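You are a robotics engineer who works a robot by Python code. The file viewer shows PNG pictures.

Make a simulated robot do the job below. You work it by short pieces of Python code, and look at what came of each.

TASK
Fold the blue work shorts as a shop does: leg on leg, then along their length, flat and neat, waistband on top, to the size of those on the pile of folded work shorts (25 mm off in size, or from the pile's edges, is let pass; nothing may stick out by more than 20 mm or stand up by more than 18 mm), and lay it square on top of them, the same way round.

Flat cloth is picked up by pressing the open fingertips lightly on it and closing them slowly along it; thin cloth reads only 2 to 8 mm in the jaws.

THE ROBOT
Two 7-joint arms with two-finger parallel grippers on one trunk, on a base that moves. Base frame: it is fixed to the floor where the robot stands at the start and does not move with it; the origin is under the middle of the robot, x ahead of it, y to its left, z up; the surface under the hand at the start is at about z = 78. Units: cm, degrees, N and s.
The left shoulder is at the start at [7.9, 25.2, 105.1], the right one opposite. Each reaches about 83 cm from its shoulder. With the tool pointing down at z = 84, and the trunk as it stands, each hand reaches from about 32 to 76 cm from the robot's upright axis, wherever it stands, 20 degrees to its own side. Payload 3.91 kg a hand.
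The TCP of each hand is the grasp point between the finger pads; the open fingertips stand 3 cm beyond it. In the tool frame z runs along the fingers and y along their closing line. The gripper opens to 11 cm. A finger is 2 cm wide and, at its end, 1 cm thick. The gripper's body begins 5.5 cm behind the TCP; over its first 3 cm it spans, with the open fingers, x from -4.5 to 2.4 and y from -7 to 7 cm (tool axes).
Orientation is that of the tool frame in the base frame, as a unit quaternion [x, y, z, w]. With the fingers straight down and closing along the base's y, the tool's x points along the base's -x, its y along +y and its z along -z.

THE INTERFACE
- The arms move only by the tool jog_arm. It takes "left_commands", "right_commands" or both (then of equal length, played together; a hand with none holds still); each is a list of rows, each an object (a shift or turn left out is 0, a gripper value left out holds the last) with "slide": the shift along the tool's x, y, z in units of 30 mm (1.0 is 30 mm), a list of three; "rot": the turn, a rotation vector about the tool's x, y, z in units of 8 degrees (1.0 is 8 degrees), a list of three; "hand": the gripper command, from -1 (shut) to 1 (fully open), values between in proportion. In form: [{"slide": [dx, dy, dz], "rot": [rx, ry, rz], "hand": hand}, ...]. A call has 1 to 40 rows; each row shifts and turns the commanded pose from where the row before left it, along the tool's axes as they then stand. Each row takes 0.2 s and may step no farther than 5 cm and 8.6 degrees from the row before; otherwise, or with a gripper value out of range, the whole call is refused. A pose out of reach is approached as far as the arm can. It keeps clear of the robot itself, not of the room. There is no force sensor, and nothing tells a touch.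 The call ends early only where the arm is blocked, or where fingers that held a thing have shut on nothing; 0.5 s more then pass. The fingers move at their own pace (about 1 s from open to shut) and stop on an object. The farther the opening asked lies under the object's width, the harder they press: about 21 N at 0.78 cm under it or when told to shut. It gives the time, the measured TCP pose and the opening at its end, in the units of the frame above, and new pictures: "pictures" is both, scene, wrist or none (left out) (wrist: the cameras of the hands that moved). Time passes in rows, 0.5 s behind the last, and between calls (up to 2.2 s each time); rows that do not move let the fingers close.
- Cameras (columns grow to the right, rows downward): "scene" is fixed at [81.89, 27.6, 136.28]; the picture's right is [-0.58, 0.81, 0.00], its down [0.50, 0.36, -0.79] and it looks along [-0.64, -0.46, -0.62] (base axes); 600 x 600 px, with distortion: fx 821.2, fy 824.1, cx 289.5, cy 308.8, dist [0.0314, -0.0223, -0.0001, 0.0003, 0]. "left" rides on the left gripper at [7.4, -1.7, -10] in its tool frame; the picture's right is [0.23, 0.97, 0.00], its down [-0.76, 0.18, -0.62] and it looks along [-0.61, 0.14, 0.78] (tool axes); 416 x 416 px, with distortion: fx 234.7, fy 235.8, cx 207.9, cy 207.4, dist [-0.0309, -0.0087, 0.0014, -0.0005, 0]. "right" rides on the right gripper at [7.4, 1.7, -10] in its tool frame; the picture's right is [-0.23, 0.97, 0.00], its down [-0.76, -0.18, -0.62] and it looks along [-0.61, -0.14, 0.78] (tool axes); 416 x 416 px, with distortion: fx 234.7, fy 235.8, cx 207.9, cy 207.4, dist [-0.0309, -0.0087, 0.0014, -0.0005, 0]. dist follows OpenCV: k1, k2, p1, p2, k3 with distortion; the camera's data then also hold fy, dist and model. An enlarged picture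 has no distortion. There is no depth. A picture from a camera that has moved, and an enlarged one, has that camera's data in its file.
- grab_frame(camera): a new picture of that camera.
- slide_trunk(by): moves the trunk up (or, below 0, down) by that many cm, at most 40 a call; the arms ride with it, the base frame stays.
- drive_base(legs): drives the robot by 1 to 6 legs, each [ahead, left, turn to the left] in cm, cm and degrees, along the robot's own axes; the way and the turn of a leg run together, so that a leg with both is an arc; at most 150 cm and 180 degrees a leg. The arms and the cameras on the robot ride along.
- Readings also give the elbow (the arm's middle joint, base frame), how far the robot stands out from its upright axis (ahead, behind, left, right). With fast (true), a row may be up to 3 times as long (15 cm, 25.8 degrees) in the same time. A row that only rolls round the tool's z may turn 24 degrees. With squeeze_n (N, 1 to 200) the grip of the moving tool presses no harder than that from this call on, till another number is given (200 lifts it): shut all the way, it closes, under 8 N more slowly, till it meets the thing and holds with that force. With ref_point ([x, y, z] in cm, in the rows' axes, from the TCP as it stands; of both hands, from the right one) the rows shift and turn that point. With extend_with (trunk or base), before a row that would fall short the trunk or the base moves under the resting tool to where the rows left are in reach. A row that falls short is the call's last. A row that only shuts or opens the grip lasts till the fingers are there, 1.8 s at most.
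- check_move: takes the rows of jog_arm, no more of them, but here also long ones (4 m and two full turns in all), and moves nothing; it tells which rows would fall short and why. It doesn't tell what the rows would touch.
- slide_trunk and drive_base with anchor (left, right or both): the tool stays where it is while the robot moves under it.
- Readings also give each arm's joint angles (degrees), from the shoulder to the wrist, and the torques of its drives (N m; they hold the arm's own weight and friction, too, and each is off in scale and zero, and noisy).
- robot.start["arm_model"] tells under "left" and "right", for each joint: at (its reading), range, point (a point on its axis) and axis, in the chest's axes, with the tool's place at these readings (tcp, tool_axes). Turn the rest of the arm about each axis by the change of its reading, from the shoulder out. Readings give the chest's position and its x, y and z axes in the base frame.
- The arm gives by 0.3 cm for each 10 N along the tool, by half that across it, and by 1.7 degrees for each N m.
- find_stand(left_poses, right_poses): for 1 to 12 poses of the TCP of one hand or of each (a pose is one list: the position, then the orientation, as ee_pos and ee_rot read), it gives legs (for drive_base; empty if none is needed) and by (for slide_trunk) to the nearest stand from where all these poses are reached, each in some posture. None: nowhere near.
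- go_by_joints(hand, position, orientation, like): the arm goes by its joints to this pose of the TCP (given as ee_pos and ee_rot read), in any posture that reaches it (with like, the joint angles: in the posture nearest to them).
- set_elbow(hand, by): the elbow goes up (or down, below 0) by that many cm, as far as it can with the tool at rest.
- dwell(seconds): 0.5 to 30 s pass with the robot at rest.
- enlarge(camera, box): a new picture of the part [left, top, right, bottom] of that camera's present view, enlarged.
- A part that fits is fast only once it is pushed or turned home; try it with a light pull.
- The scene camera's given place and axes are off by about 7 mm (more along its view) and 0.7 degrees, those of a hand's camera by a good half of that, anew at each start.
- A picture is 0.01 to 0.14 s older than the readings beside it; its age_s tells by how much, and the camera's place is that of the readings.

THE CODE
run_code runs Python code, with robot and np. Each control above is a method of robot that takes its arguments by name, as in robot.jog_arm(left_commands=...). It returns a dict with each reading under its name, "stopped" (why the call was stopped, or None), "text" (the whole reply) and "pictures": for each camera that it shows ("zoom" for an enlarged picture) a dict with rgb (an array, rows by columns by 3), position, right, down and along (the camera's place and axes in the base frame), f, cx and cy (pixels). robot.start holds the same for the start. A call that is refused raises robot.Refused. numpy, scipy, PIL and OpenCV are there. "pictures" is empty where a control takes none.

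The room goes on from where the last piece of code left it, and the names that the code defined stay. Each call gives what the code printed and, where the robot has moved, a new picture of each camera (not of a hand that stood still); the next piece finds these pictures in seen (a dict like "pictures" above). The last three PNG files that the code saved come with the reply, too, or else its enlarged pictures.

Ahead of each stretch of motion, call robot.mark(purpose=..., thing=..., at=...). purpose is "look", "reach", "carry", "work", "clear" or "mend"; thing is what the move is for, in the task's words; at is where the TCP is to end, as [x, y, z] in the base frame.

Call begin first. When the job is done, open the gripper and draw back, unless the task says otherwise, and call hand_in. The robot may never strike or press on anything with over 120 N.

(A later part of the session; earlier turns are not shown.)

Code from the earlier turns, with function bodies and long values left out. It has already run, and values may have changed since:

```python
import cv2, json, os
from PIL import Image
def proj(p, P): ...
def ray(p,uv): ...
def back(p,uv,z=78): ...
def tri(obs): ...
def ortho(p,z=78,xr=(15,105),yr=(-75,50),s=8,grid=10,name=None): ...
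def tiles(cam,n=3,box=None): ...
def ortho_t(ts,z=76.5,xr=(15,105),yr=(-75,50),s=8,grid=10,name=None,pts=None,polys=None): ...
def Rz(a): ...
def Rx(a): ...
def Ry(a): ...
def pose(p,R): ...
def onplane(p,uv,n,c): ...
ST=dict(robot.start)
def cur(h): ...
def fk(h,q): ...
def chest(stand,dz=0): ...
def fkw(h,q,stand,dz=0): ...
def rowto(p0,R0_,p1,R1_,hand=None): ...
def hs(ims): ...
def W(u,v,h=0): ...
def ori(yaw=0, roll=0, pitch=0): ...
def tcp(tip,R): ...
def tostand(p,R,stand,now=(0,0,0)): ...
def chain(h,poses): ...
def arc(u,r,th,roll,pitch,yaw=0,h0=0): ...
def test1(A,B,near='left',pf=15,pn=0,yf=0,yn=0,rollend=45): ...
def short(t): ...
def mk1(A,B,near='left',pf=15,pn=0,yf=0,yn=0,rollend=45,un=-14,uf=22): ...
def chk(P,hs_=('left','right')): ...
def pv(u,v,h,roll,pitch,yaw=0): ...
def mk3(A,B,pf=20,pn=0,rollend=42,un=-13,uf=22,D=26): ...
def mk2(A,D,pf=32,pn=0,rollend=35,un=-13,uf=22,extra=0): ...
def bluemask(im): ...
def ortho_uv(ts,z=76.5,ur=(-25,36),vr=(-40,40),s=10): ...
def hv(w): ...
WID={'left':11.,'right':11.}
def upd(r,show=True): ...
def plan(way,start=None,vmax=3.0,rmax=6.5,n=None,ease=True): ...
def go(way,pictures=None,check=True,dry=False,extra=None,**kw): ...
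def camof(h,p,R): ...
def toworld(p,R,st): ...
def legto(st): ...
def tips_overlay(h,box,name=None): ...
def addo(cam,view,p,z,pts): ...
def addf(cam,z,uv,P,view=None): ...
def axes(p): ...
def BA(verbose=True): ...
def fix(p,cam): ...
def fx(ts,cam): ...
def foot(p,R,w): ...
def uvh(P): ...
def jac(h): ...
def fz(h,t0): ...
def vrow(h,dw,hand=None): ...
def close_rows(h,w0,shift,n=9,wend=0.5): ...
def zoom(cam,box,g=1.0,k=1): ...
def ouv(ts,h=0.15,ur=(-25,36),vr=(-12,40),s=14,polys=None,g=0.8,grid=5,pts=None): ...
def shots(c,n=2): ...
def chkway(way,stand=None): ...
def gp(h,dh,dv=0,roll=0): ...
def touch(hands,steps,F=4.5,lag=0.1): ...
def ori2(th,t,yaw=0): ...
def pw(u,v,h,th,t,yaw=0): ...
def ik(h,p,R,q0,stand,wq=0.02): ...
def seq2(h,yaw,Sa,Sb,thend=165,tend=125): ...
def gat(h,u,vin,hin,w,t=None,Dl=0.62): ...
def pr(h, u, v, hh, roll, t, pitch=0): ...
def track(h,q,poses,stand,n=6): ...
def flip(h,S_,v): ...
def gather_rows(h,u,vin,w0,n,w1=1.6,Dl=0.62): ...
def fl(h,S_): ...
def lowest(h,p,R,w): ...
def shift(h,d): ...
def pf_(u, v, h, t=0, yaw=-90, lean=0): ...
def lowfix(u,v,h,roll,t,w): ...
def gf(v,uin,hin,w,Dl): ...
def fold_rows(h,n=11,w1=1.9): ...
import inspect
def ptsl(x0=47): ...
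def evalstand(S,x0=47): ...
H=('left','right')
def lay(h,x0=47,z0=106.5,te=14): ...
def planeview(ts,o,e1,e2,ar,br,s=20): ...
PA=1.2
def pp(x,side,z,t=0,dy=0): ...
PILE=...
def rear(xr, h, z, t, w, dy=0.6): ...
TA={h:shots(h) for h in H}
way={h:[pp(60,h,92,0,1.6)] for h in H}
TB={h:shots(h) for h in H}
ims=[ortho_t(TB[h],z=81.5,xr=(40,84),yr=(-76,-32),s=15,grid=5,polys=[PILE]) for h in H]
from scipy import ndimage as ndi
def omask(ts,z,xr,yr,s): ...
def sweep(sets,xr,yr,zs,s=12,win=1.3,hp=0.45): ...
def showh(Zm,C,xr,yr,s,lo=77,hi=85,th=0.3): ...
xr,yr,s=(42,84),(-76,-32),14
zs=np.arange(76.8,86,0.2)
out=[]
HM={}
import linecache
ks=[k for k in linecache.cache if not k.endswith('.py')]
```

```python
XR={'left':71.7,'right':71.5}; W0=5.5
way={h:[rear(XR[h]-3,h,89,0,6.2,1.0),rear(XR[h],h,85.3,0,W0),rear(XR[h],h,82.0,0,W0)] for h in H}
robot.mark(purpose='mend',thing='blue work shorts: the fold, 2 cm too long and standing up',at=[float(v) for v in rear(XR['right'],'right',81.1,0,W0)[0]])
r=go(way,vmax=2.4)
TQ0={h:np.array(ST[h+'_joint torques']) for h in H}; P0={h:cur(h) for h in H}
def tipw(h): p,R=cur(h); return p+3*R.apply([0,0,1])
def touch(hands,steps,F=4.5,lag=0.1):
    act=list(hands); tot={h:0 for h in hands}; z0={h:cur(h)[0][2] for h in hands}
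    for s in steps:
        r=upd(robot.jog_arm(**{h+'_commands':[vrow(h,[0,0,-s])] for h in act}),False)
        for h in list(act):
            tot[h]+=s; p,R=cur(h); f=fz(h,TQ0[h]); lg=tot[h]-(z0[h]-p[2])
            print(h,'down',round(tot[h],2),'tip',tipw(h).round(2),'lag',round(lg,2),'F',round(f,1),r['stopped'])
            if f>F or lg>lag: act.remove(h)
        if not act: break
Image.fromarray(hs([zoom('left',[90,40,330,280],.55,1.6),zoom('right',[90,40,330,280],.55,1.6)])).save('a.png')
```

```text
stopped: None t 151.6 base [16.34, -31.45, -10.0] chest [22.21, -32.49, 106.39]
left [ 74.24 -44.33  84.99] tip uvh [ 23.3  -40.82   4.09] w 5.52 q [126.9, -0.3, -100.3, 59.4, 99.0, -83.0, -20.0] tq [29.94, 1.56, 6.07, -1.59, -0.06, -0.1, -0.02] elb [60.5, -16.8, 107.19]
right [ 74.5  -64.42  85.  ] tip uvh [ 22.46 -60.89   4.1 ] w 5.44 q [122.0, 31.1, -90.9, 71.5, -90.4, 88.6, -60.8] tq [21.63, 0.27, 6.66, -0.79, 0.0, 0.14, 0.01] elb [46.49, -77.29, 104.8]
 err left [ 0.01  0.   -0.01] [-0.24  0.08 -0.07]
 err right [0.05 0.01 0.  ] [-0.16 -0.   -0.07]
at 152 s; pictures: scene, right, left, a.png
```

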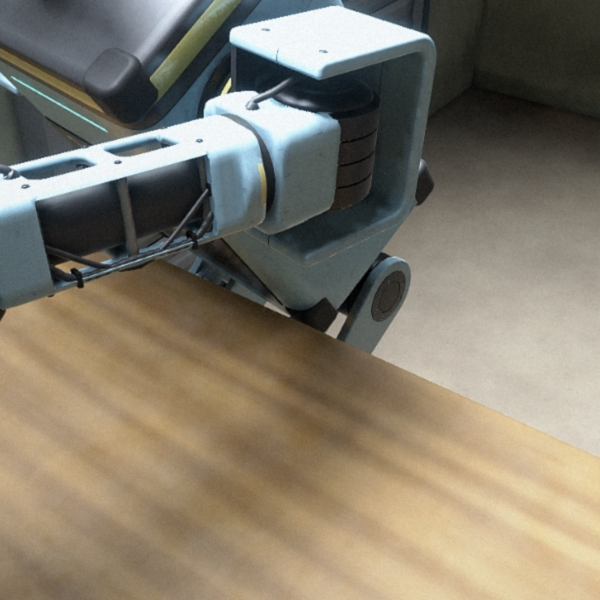

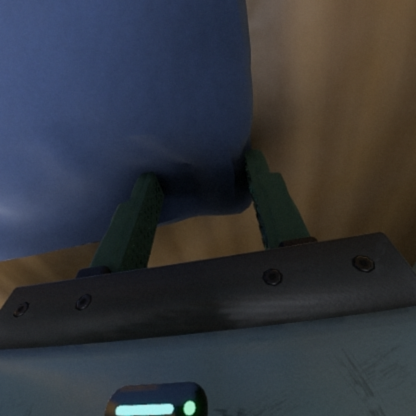

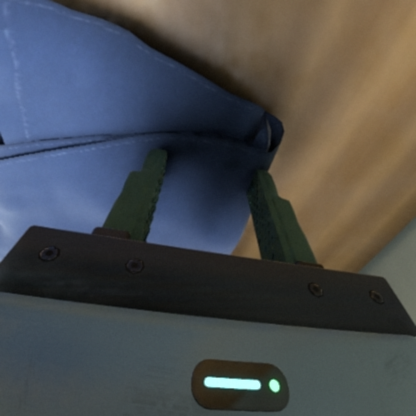

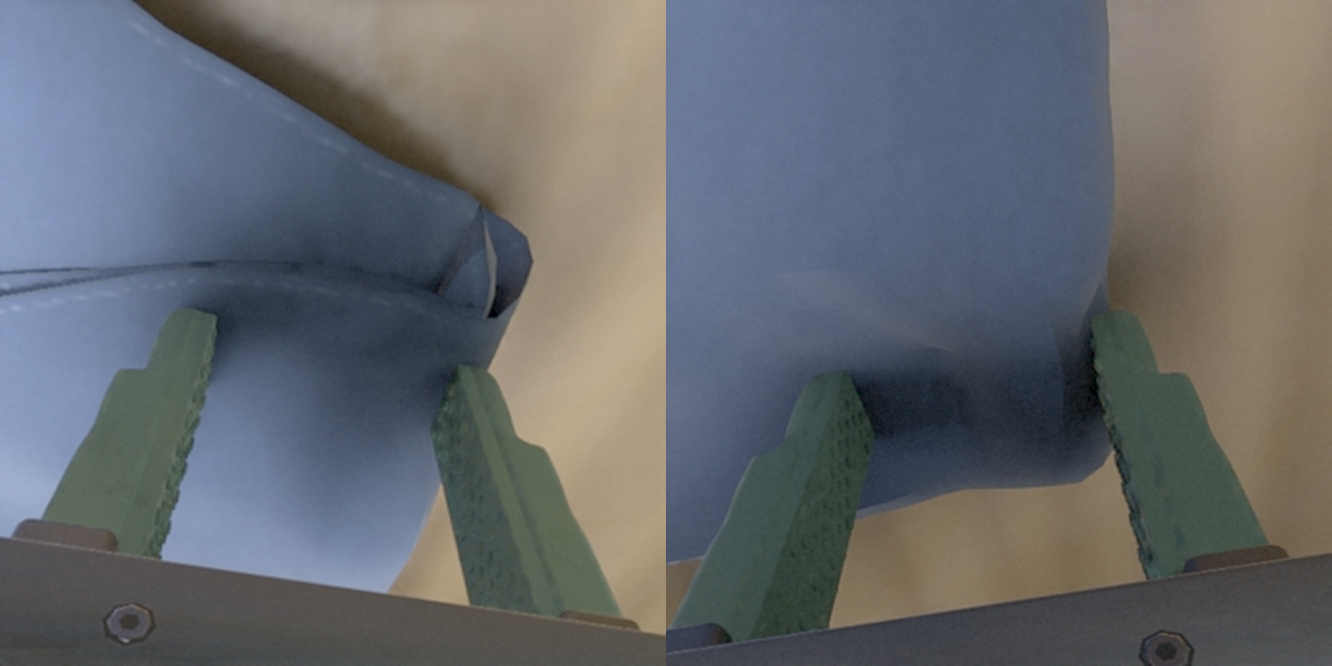

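```python
touch(H,[0.4,0.3,0.2,0.15,0.15],F=3.0,lag=0.15)
for h in H: print(h,np.round(np.array(ST[h+'_joint torques'])-TQ0[h],2),ST[h+'_width'],np.round(np.degrees((cur(h)[1]*P0[h][1].inv()).as_rotvec()),2))
Image.fromarray(hs([zoom('left',[130,80,310,260],.55,1.6),zoom('right',[120,80,300,260],.55,1.6)])).save('a.png')
TC={h:shots(h) for h in H}
ims=[ortho_t(TC[h],z=81.3,xr=(58,84),yr=(-74,-34),s=16,grid=2,polys=[PILE]) for h in H]
Image.fromarray((255*(hs(ims)/255.)**0.6).astype(np.uint8)).save('b.png')
```

```text
left down 0.4 tip [ 74.25 -44.35  81.65] lag 0.06 F 1.3 None
right down 0.4 tip [ 74.5  -64.4   81.66] lag 0.06 F 0.6 None
left down 0.7 tip [ 74.25 -44.34  81.36] lag 0.07 F 3.3 None
right down 0.7 tip [ 74.47 -64.41  81.37] lag 0.07 F 2.7 None
right down 0.9 tip [ 74.46 -64.4   81.2 ] lag 0.1 F 2.4 None
right down 1.05 tip [ 74.48 -64.44  81.1 ] lag 0.15 F 2.7 None
right down 1.2 tip [ 74.46 -64.39  80.99] lag 0.19 F 3.5 None
left [-1.5  -1.1  -0.26  0.12 -0.06 -0.01 -0.06] 5.52 [0. 0. 0.]
right [-2.14 -0.37 -0.91 -0.33 -0.03 -0.03  0.  ] 5.46 [-0.    0.16 -0.  ]
at 155 s; pictures: scene, right, left, a.png, b.png
```

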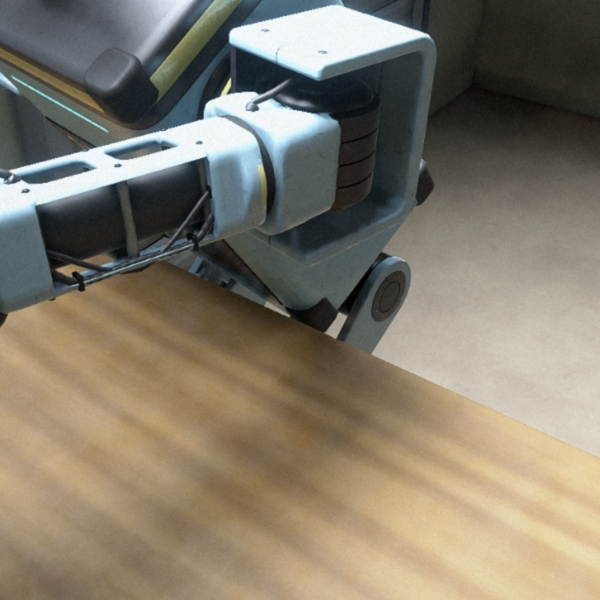

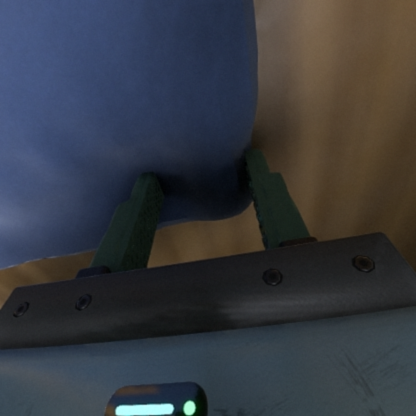

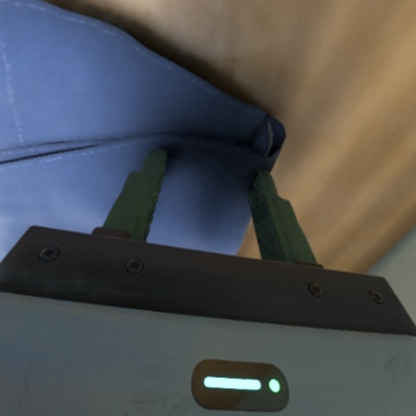

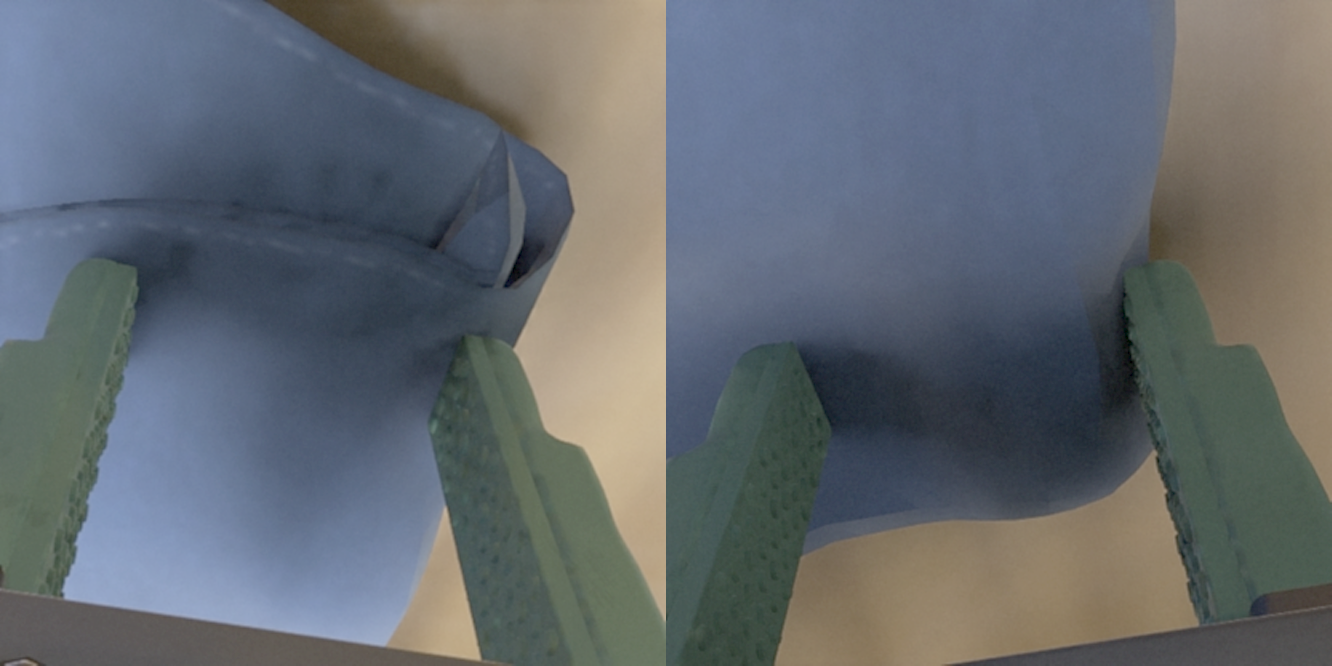

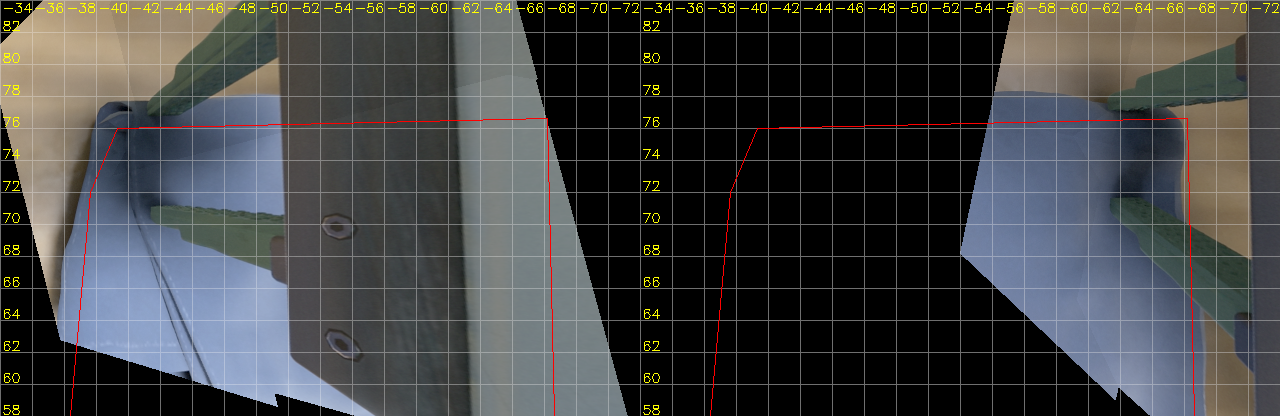

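```python
touch(['left'],[0.2],F=3.0,lag=0.15)
ex=np.array([np.cos(np.radians(PA)),np.sin(np.radians(PA)),0])
def close2(h,w0=5.5,w1=1.9,n=11):
    ws=np.linspace(w0,w1,n+1)
    return [vrow(h,-ex*(ws[i]-ws[i+1])/2,hv(ws[i+1])) for i in range(n)]+[{'hand':hv(1.5)},{'hand':hv(1.1)},{'hand':-1.0},{'hand':-1.0}]
robot.mark(purpose='mend',thing='blue work shorts: re-grip the fold nearer the waistband',at=[float(v) for v in cur('right')[0]-ex*1.8])
r=upd(robot.jog_arm(left_commands=close2('left'),right_commands=close2('right'),pictures='wrist')); WID.update(left=0,right=0)
print([fz(h,TQ0[h]) for h in H],[tipw(h) for h in H])
Image.fromarray(hs([zoom('left',[110,60,310,260],.55,1.6),zoom('right',[100,70,300,270],.55,1.6)])).save('a.png')
TD={h:shots(h) for h in H}
ims=[ortho_t(TD[h],z=81.3,xr=(54,84),yr=(-74,-34),s=16,grid=2,polys=[PILE]) for h in H]
Image.fromarray((255*(hs(ims)/255.)**0.6).astype(np.uint8)).save('b.png')
```

```text
left down 0.2 tip [ 74.22 -44.32  81.23] lag 0.09 F 4.8 None
stopped: None t 159.6 base [16.34, -31.45, -10.0] chest [22.23, -32.49, 106.22]
left [ 72.43 -44.48  84.17] tip uvh [ 21.5  -40.87   3.27] w 1.1 q [127.8, 0.8, -102.2, 64.9, 99.6, -81.0, -15.9] tq [27.54, 1.16, 5.71, -1.99, 0.01, -0.29, -0.12] elb [60.6, -16.2, 107.4]
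right [ 72.72 -64.39  83.87] tip uvh [ 20.68 -60.76   2.97] w 0.92 q [121.0, 34.2, -90.9, 77.4, -91.0, 87.8, -58.0] tq [19.24, 1.21, 6.08, -0.95, -0.08, 0.42, 0.02] elb [45.4, -78.71, 104.11]
[3.0191801811069148, 3.2683460403400986] [array([ 72.44277054, -44.48411682,  81.17003001]), array([ 72.72, -64.39,  80.87])]
at 160 s; pictures: scene, right, left, a.png, b.png
```

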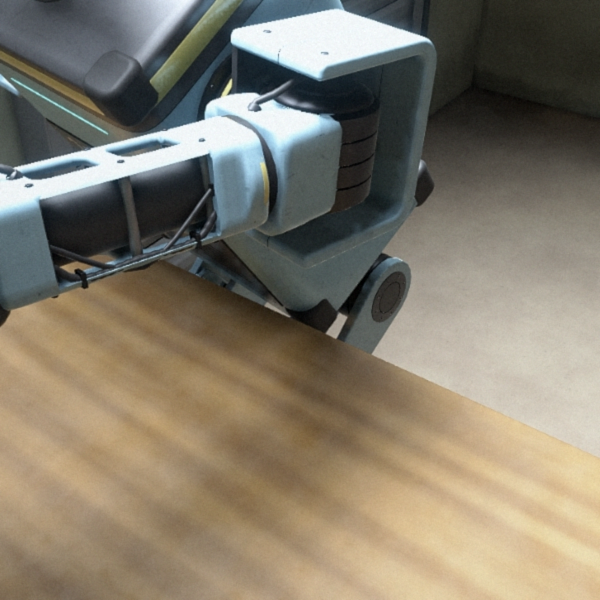

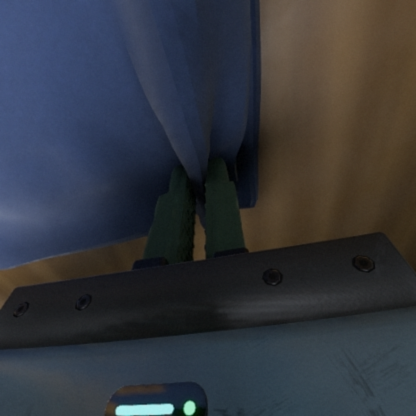

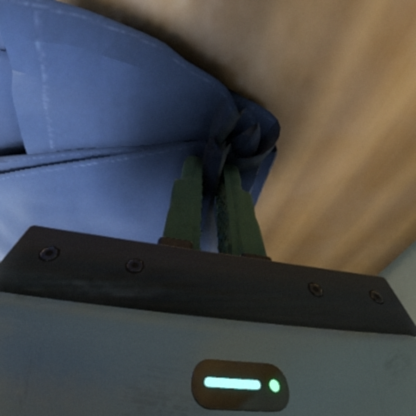

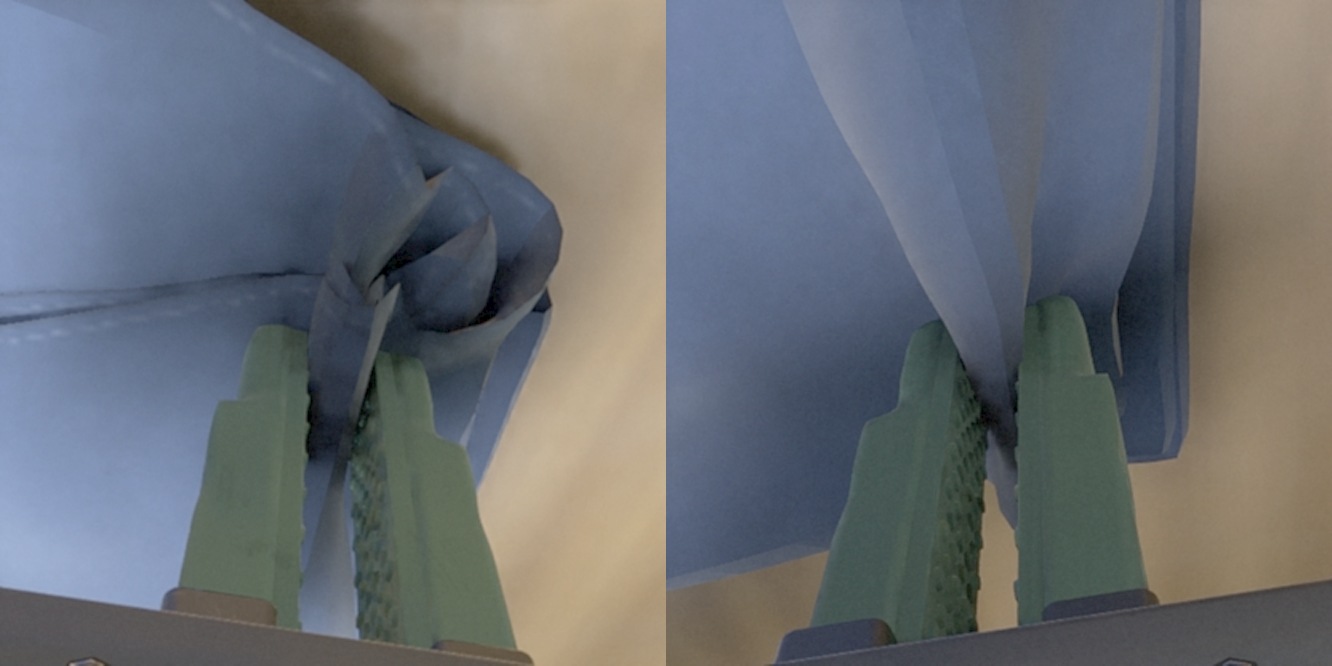

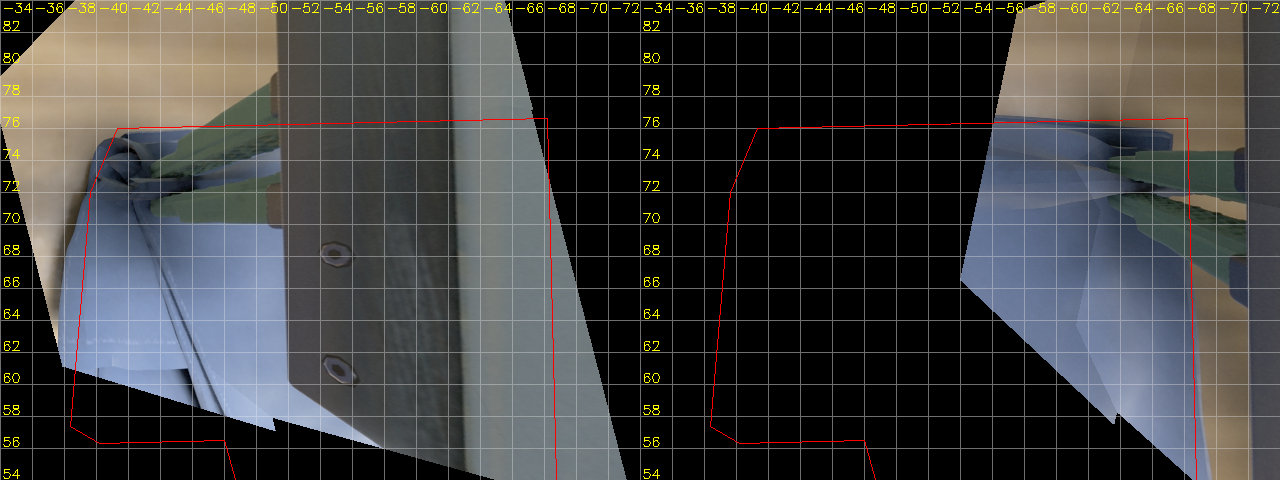

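```python
DY={'left':0.15,'right':0.3}
def p2(x,h,z,t=0,dy=0): return pp(x,h,z,t,DY[h]+dy)
way={h:[p2(71.3,h,84.8,3,0.3),p2(62,h,94.3,2,0.1),p2(53,h,103.3),p2(47.9,h,104.6)] for h in H}
print(chk({h:way[h]+[p2(47.9,h,101.8),p2(54.5,h,95),p2(64.5,h,86.7,8),p2(73,h,83.3,18)] for h in H}))
robot.mark(purpose='mend',thing='blue work shorts: lift so the hem hangs straight',at=[float(v) for v in way['right'][-1][0]])
r=go(way,pictures='wrist',vmax=2.4)
Image.fromarray(hs([zoom('left',[80,0,340,260],.55,1.6),zoom('right',[60,0,320,260],.55,1.6)])).save('a.png')
```

```text
OK
stopped: None t 163.5 base [16.35, -31.45, -10.0] chest [22.31, -32.52, 106.17]
left [ 47.85 -45.36 107.62] tip uvh [ -3.13 -40.38  26.72] w 1.06 q [154.6, 0.2, -82.0, 95.7, 122.9, -93.9, 20.3] tq [20.94, 6.33, 7.03, -4.34, -0.04, -0.17, -0.14] elb [55.51, -15.7, 122.89]
right [ 48.08 -65.42 107.42] tip uvh [ -3.98 -60.43  26.52] w 0.9 q [150.8, 61.2, -80.4, 121.7, -59.1, 110.5, -33.9] tq [12.68, -4.41, 6.23, -4.52, 0.01, 0.25, 0.03] elb [30.59, -87.8, 114.2]
 err left [ 0.15 -0.02  0.02] [0.16 0.49 0.01]
 err right [-0.04 -0.13 -0.18] [ 0.    0.   -0.07]
at 164 s; pictures: scene, right, left, a.png
```

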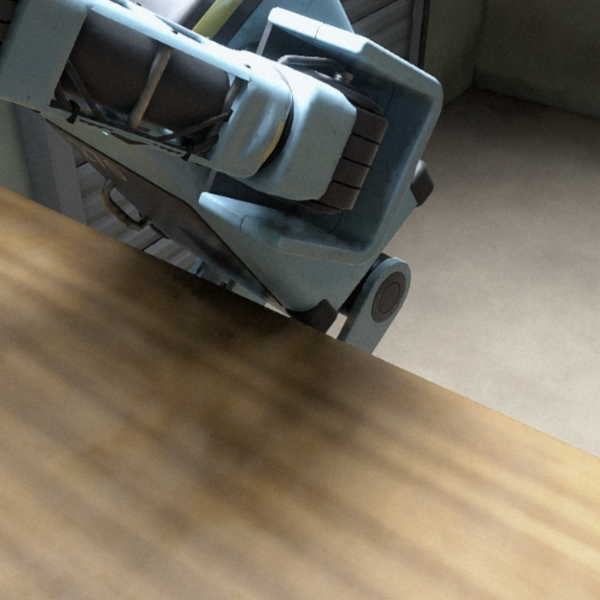

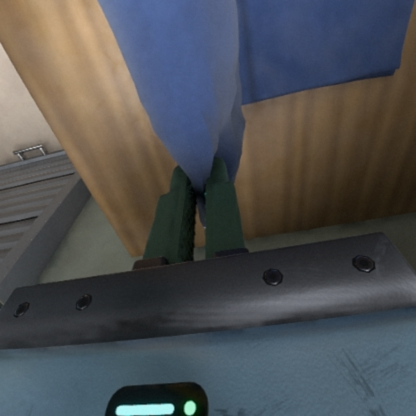

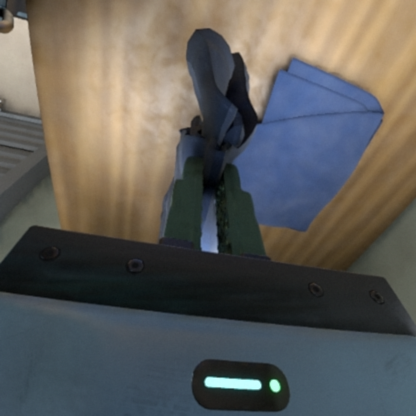

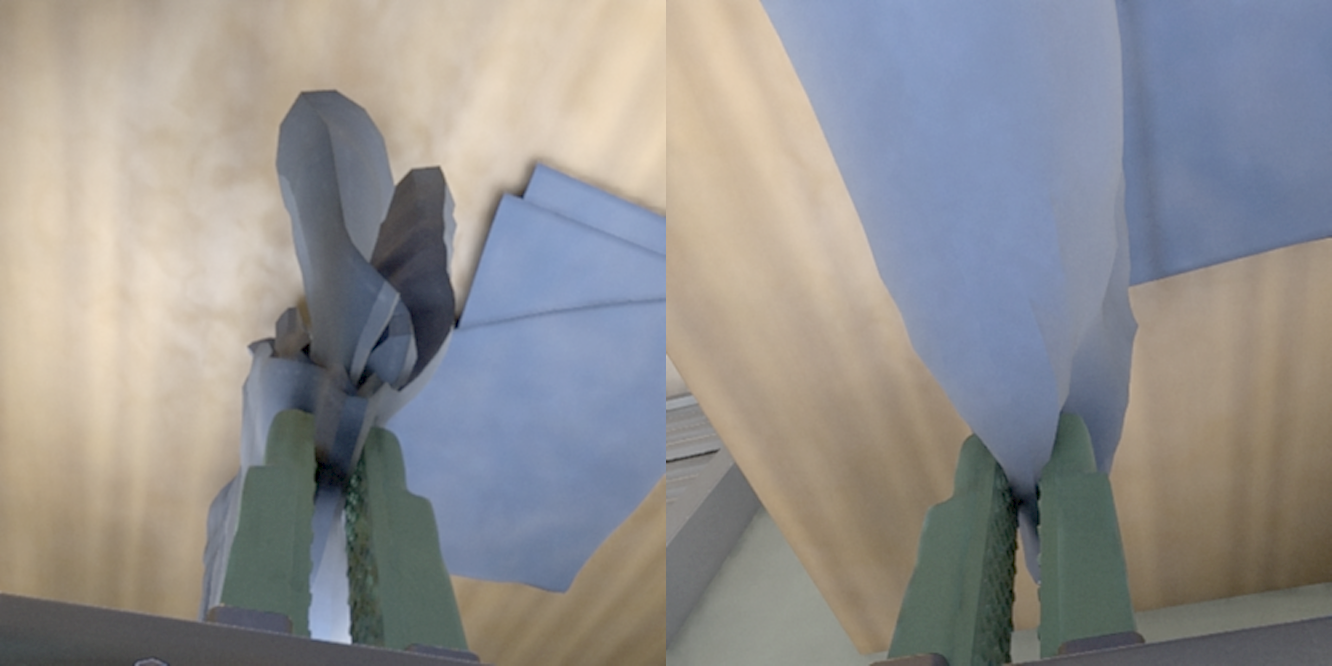

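```python
way={h:[p2(48.1,h,102.2),p2(54.8,h,95.6),p2(64,h,87.7,8),p2(70,h,84.6,16)] for h in H}
robot.mark(purpose='carry',thing='blue work shorts',at=[float(v) for v in p2(72.6,'right',83.3,20)[0]])
r=go(way,pictures='wrist',vmax=2.2)
TE={h:shots(h) for h in H}
for z,n in((80.1,'a.png'),(81.8,'b.png')):
    ims=[ortho_t(TE[h],z=z,xr=(40,84),yr=(-76,-32),s=15,grid=5,polys=[PILE]) for h in H]
    Image.fromarray((255*(hs(ims)/255.)**0.65).astype(np.uint8)).save(n)
```

```text
stopped: None t 167.8 base [16.34, -31.45, -10.0] chest [22.28, -32.51, 106.14]
left [ 70.6  -44.78  87.57] tip uvh [ 18.84 -41.03   6.78] w 1.04 q [127.1, -2.4, -96.8, 53.2, 111.8, -93.2, -23.6] tq [31.25, 1.7, 5.42, -1.03, -0.05, -0.12, -0.03] elb [60.13, -18.09, 107.1]
right [ 71.01 -64.69  87.49] tip uvh [ 18.15 -60.94   6.7 ] w 0.86 q [126.7, 28.2, -95.8, 65.7, -78.4, 101.9, -63.7] tq [23.03, 0.46, 6.67, -1.46, -0.08, 0.16, 0.03] elb [47.4, -75.9, 106.81]
 err left [-0.01  0.08  0.09] [ 0.01 -0.39  0.03]
 err right [-0.02  0.12  0.01] [-0.05 -0.31  0.2 ]
at 168 s; pictures: scene, right, left, a.png, b.png
```

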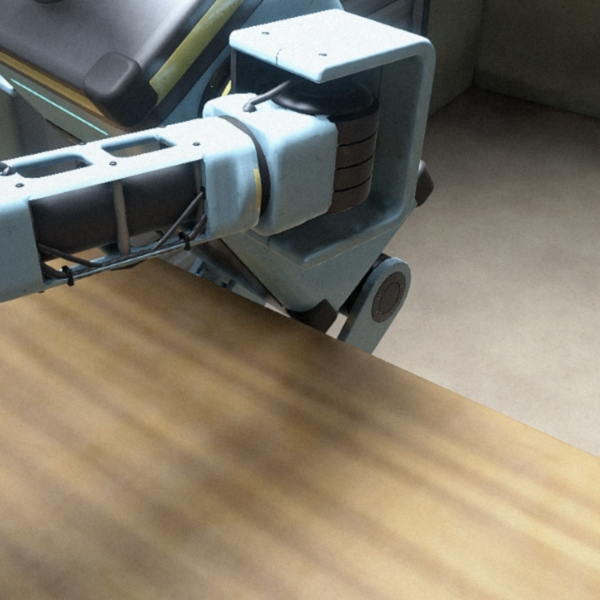

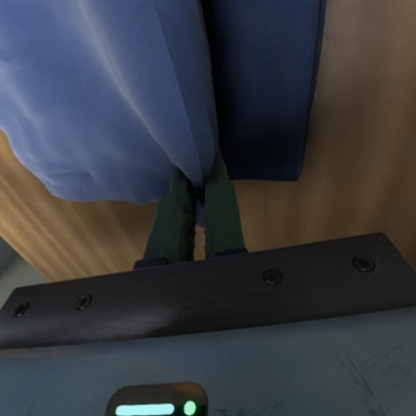

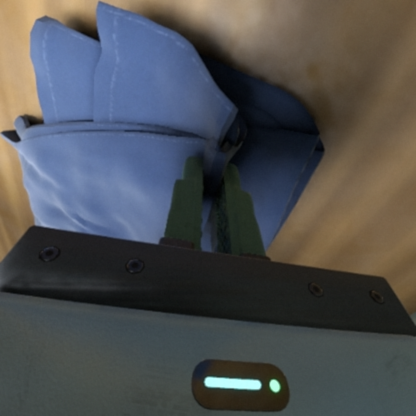

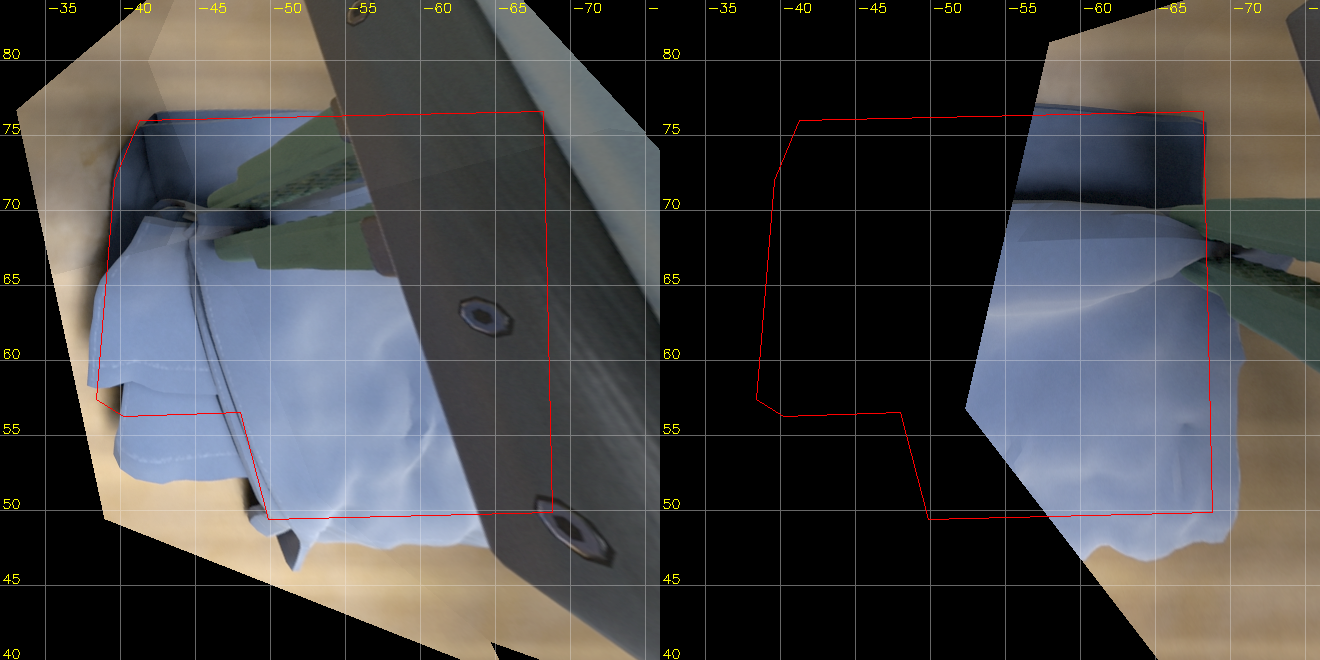

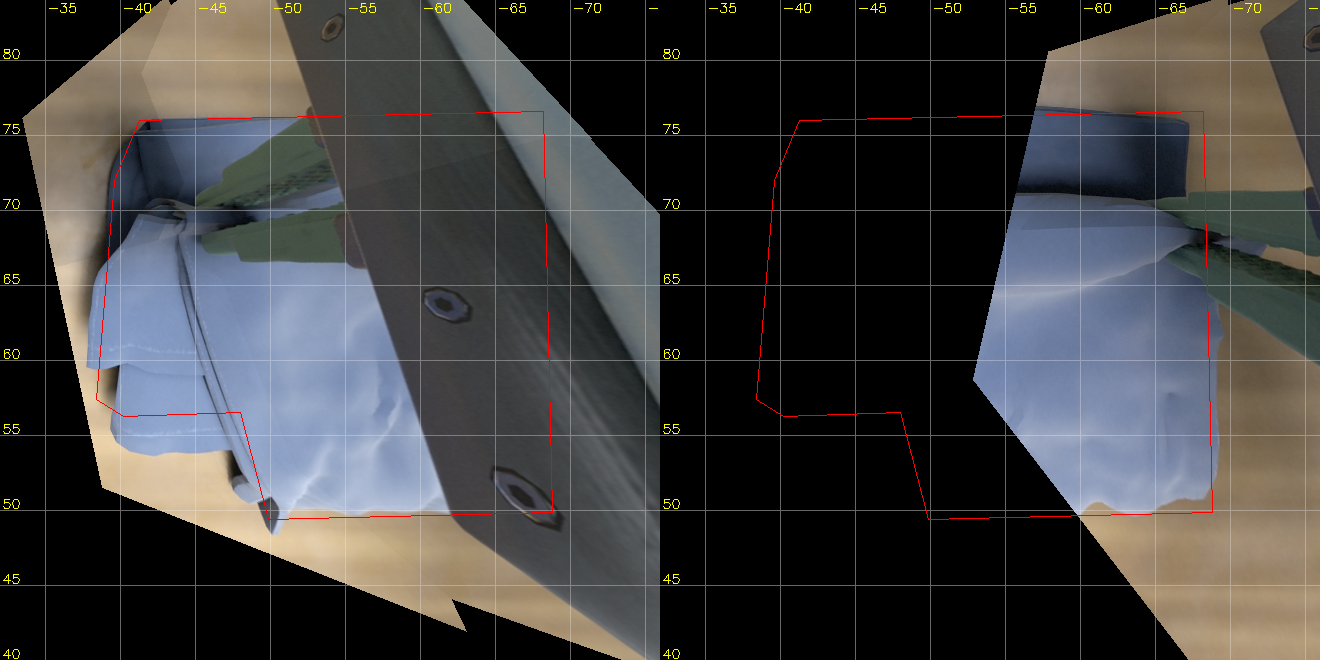

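```python
Image.fromarray(hs([zoom('left',[180,95,270,185],.45,1.9),zoom('left',[0,0,180,180],.6,1.9)])).save('a.png')
im=ortho_t(TD['left'],z=82,xr=(68,78),yr=(-48,-38),s=70,grid=0)
Image.fromarray((255*(im/255.)**0.45).astype(np.uint8)).save('b.png')
```

```text
at 168 s; pictures: a.png, b.png
```

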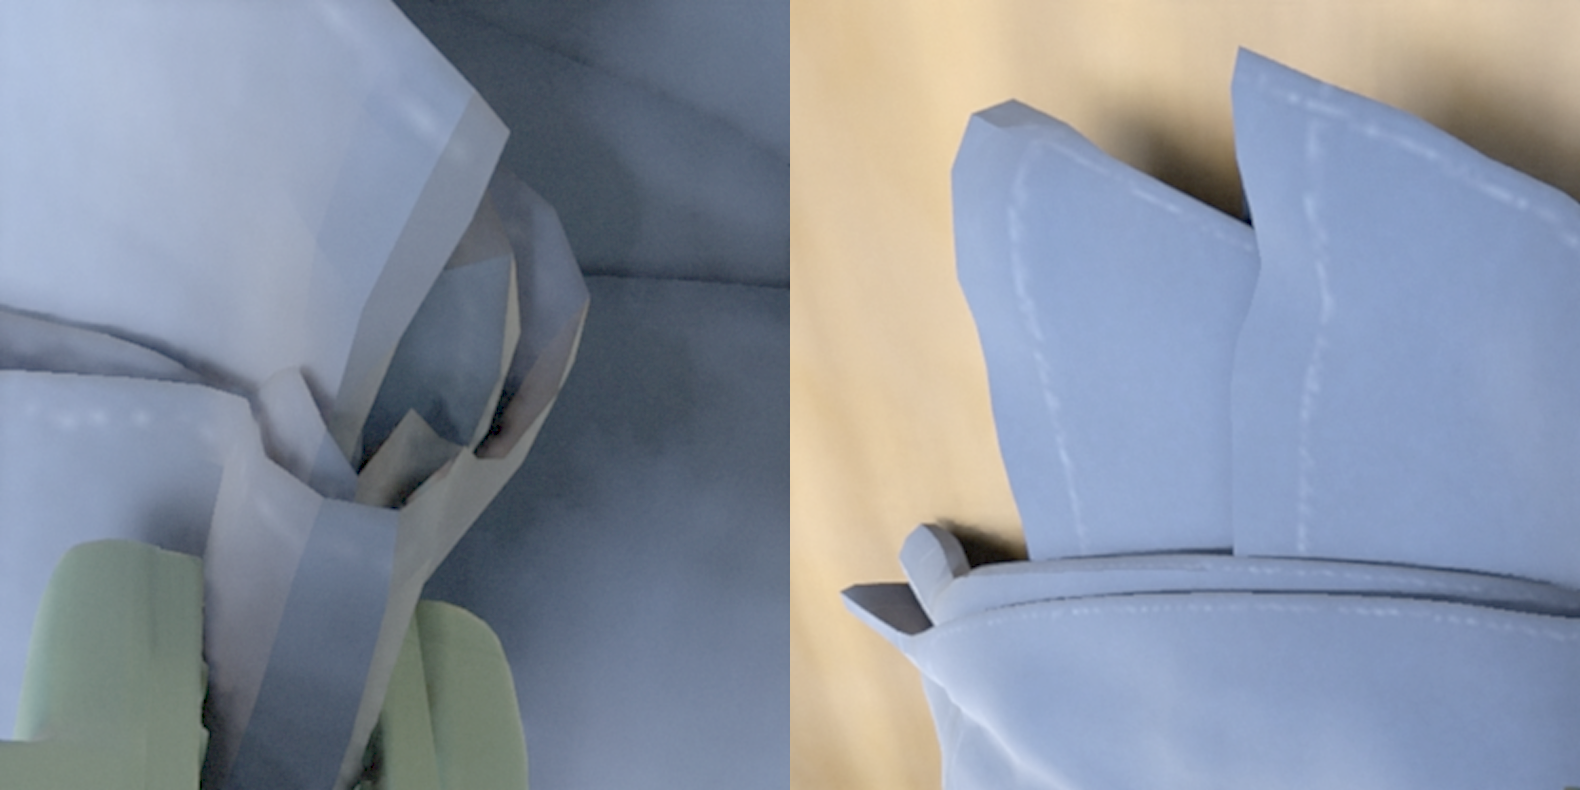

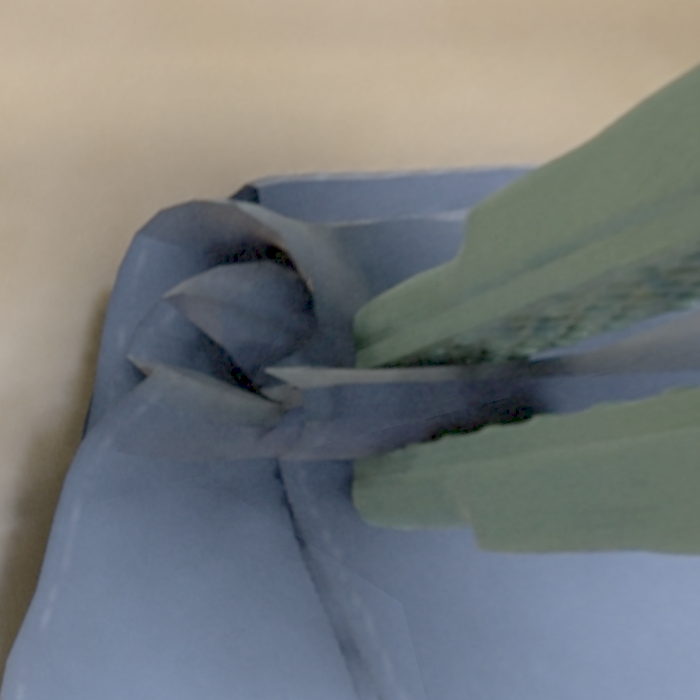

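```python
def rear2(xr,h,z,t,w):
    p,R=p2(xr+w/2*np.cos(np.radians(t)),h,z-w/2*np.sin(np.radians(t)),t); return p,R,w
w1={h:[p2(73.0,h,83.0,19.5)] for h in H}
rows1,_=plan(w1,vmax=1.2)
WID.update({'left':1.0,'right':0.85})
w2={h:[rear2(72.55,h,83.25,16,3.2),rear2(73.3,h,83.6,6,7.0)] for h in H}
rows2,ws=plan(w2,start={h:w1[h][-1] for h in H},n=6,ease=False)
rows={k:rows1[k]+[{}]+rows2[k] for k in rows1}
rows={k:[r_ if r_ else {'slide':[0,0,0]} for r_ in v] for k,v in rows.items()}
t=robot.check_move(**rows)['text']; print(t)
if 'every row' in t:
    r=upd(robot.jog_arm(**rows1))
    robot.mark(purpose='clear',thing='blue work shorts',at=[float(v) for v in w2['right'][-1][0]])
    r=upd(robot.jog_arm(**rows2,pictures='wrist')); WID.update(ws)
    TF={h:shots(h) for h in H}
    ims=[ortho_t(TF[h],z=81.5,xr=(44,88),yr=(-76,-32),s=15,grid=5,polys=[PILE]) for h in H]
    Image.fromarray((255*(hs(ims)/255.)**0.65).astype(np.uint8)).save('a.png')
    Image.fromarray(hs([zoom('left',[110,60,270,220],0.5,1.6),zoom('right',[70,100,230,260],0.55,1.6)])).save('b.png')
```

```text
every row is in reach
stopped: None t 169.6 base [16.34, -31.45, -10.0] chest [22.28, -32.5, 106.14]
left [ 73.81 -44.87  85.81] tip uvh [ 21.85 -41.3    5.08] w 1.04 q [123.3, -11.7, -96.6, 28.4, 111.4, -99.2, -37.9] tq [32.09, 1.43, 3.09, -1.24, -0.02, -0.18, 0.04] elb [58.09, -23.08, 104.89]
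right [ 74.25 -64.68  85.84] tip uvh [ 21.18 -61.1    5.12] w 0.86 q [124.3, 17.6, -97.0, 44.5, -79.1, 105.3, -74.2] tq [24.56, 0.7, 4.79, -1.57, -0.04, 0.37, 0.06] elb [50.4, -70.41, 105.4]
stopped: None t 171.3 base [16.34, -31.45, -10.0] chest [22.29, -32.51, 106.14]
left [ 77.01 -44.77  86.24] tip uvh [ 25.72 -41.41   5.36] w 7.0 q [125.9, -8.1, -98.6, 37.2, 104.3, -90.2, -34.0] tq [30.97, 0.71, 4.57, -1.84, 0.0, -0.2, -0.08] elb [59.0, -21.21, 106.3]
right [ 77.38 -64.71  86.22] tip uvh [ 24.98 -61.31   5.34] w 7.0 q [125.3, 21.0, -95.5, 51.0, -83.2, 93.7, -71.6] tq [23.57, 0.46, 5.49, -1.29, 0.01, 0.2, 0.0] elb [49.49, -72.22, 106.1]
at 171 s; pictures: scene, right, left, a.png, b.png
```

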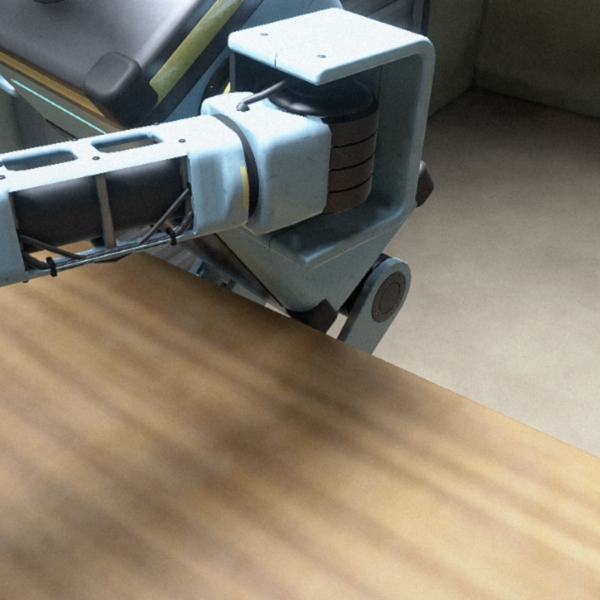

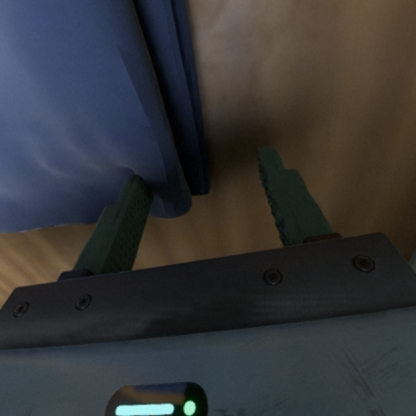

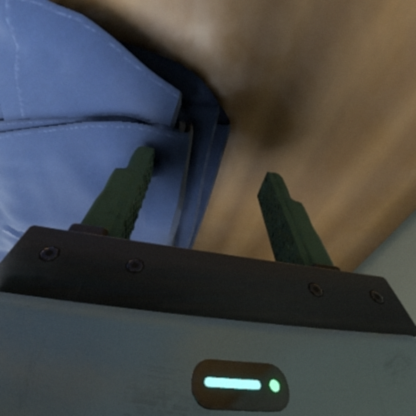

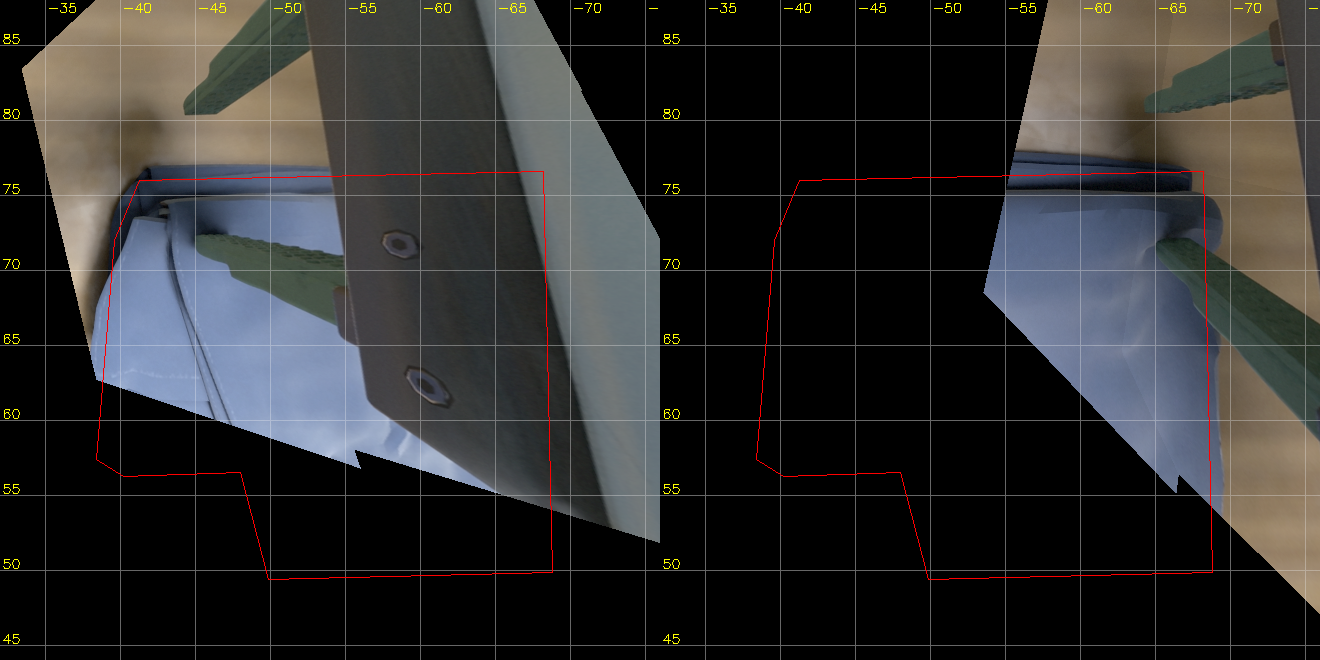

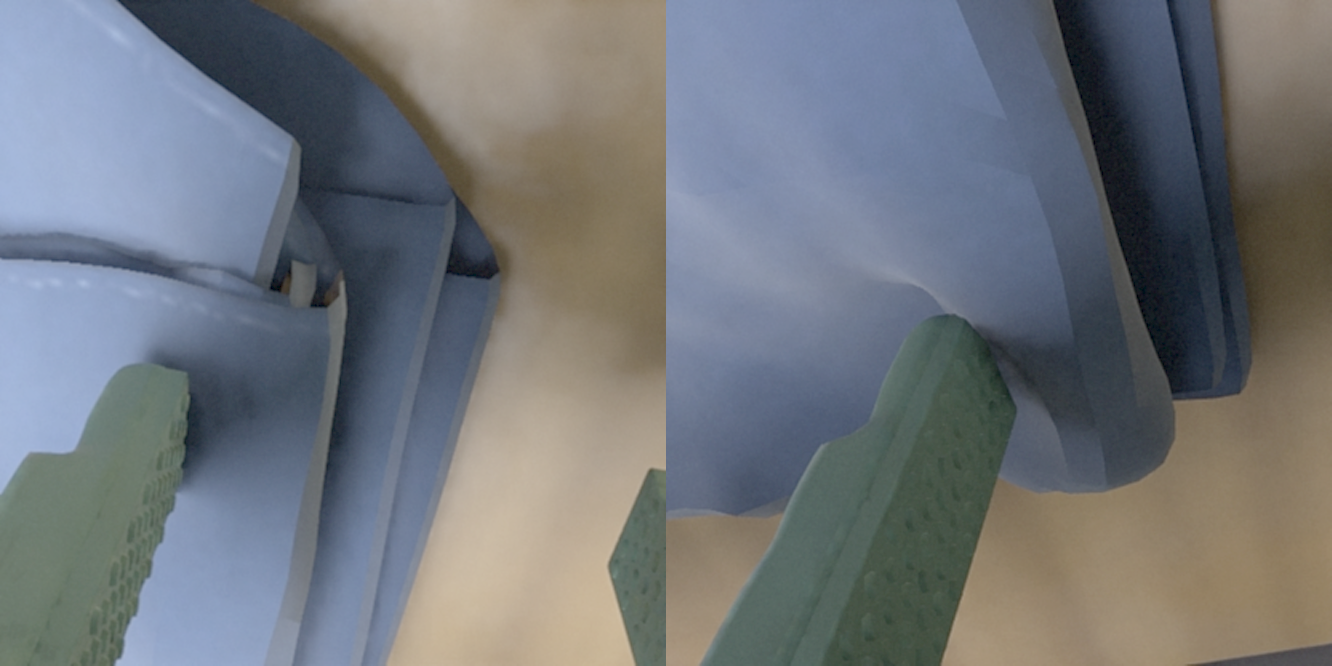

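```python
way={h:[p2(76.7,h,86,3),p2(73,h,91,0,1.5)] for h in H}
robot.mark(purpose='clear',thing='blue work shorts',at=[float(v) for v in way['right'][-1][0]])
r=go(way,pictures='wrist',vmax=2.5)
TA={h:shots(h) for h in H}
ims=[ortho_t(TA[h],z=81.5,xr=(44,88),yr=(-76,-32),s=15,grid=5,polys=[PILE]) for h in H]
Image.fromarray((255*(hs(ims)/255.)**0.65).astype(np.uint8)).save('a.png')
Image.fromarray(hs([zoom('left',[0,0,260,260],0.55,1.7),zoom('right',[0,0,260,260],0.55,1.7)])).save('b.png')
```

```text
stopped: None t 172.9 base [16.34, -31.45, -10.0] chest [22.25, -32.52, 106.33]
left [ 72.67 -43.3   93.93] tip uvh [ 21.78 -39.7   13.03] w 7.0 q [136.5, 2.6, -98.2, 65.0, 105.6, -89.0, -17.2] tq [30.02, 1.1, 6.96, -2.43, 0.04, -0.16, -0.08] elb [60.12, -15.11, 112.69]
right [ 73.14 -63.23  94.02] tip uvh [ 21.17 -59.62  13.12] w 7.0 q [132.6, 31.8, -92.6, 75.0, -82.7, 94.6, -58.0] tq [21.02, -1.09, 7.45, -1.81, 0.09, 0.16, 0.01] elb [45.88, -77.5, 110.2]
 err left [-0.09  0.01 -0.07] [-0.    0.16  0.26]
 err right [-0.03  0.03  0.02] [ 0.   -0.16  0.01]
at 173 s; pictures: scene, right, left, a.png, b.png
```

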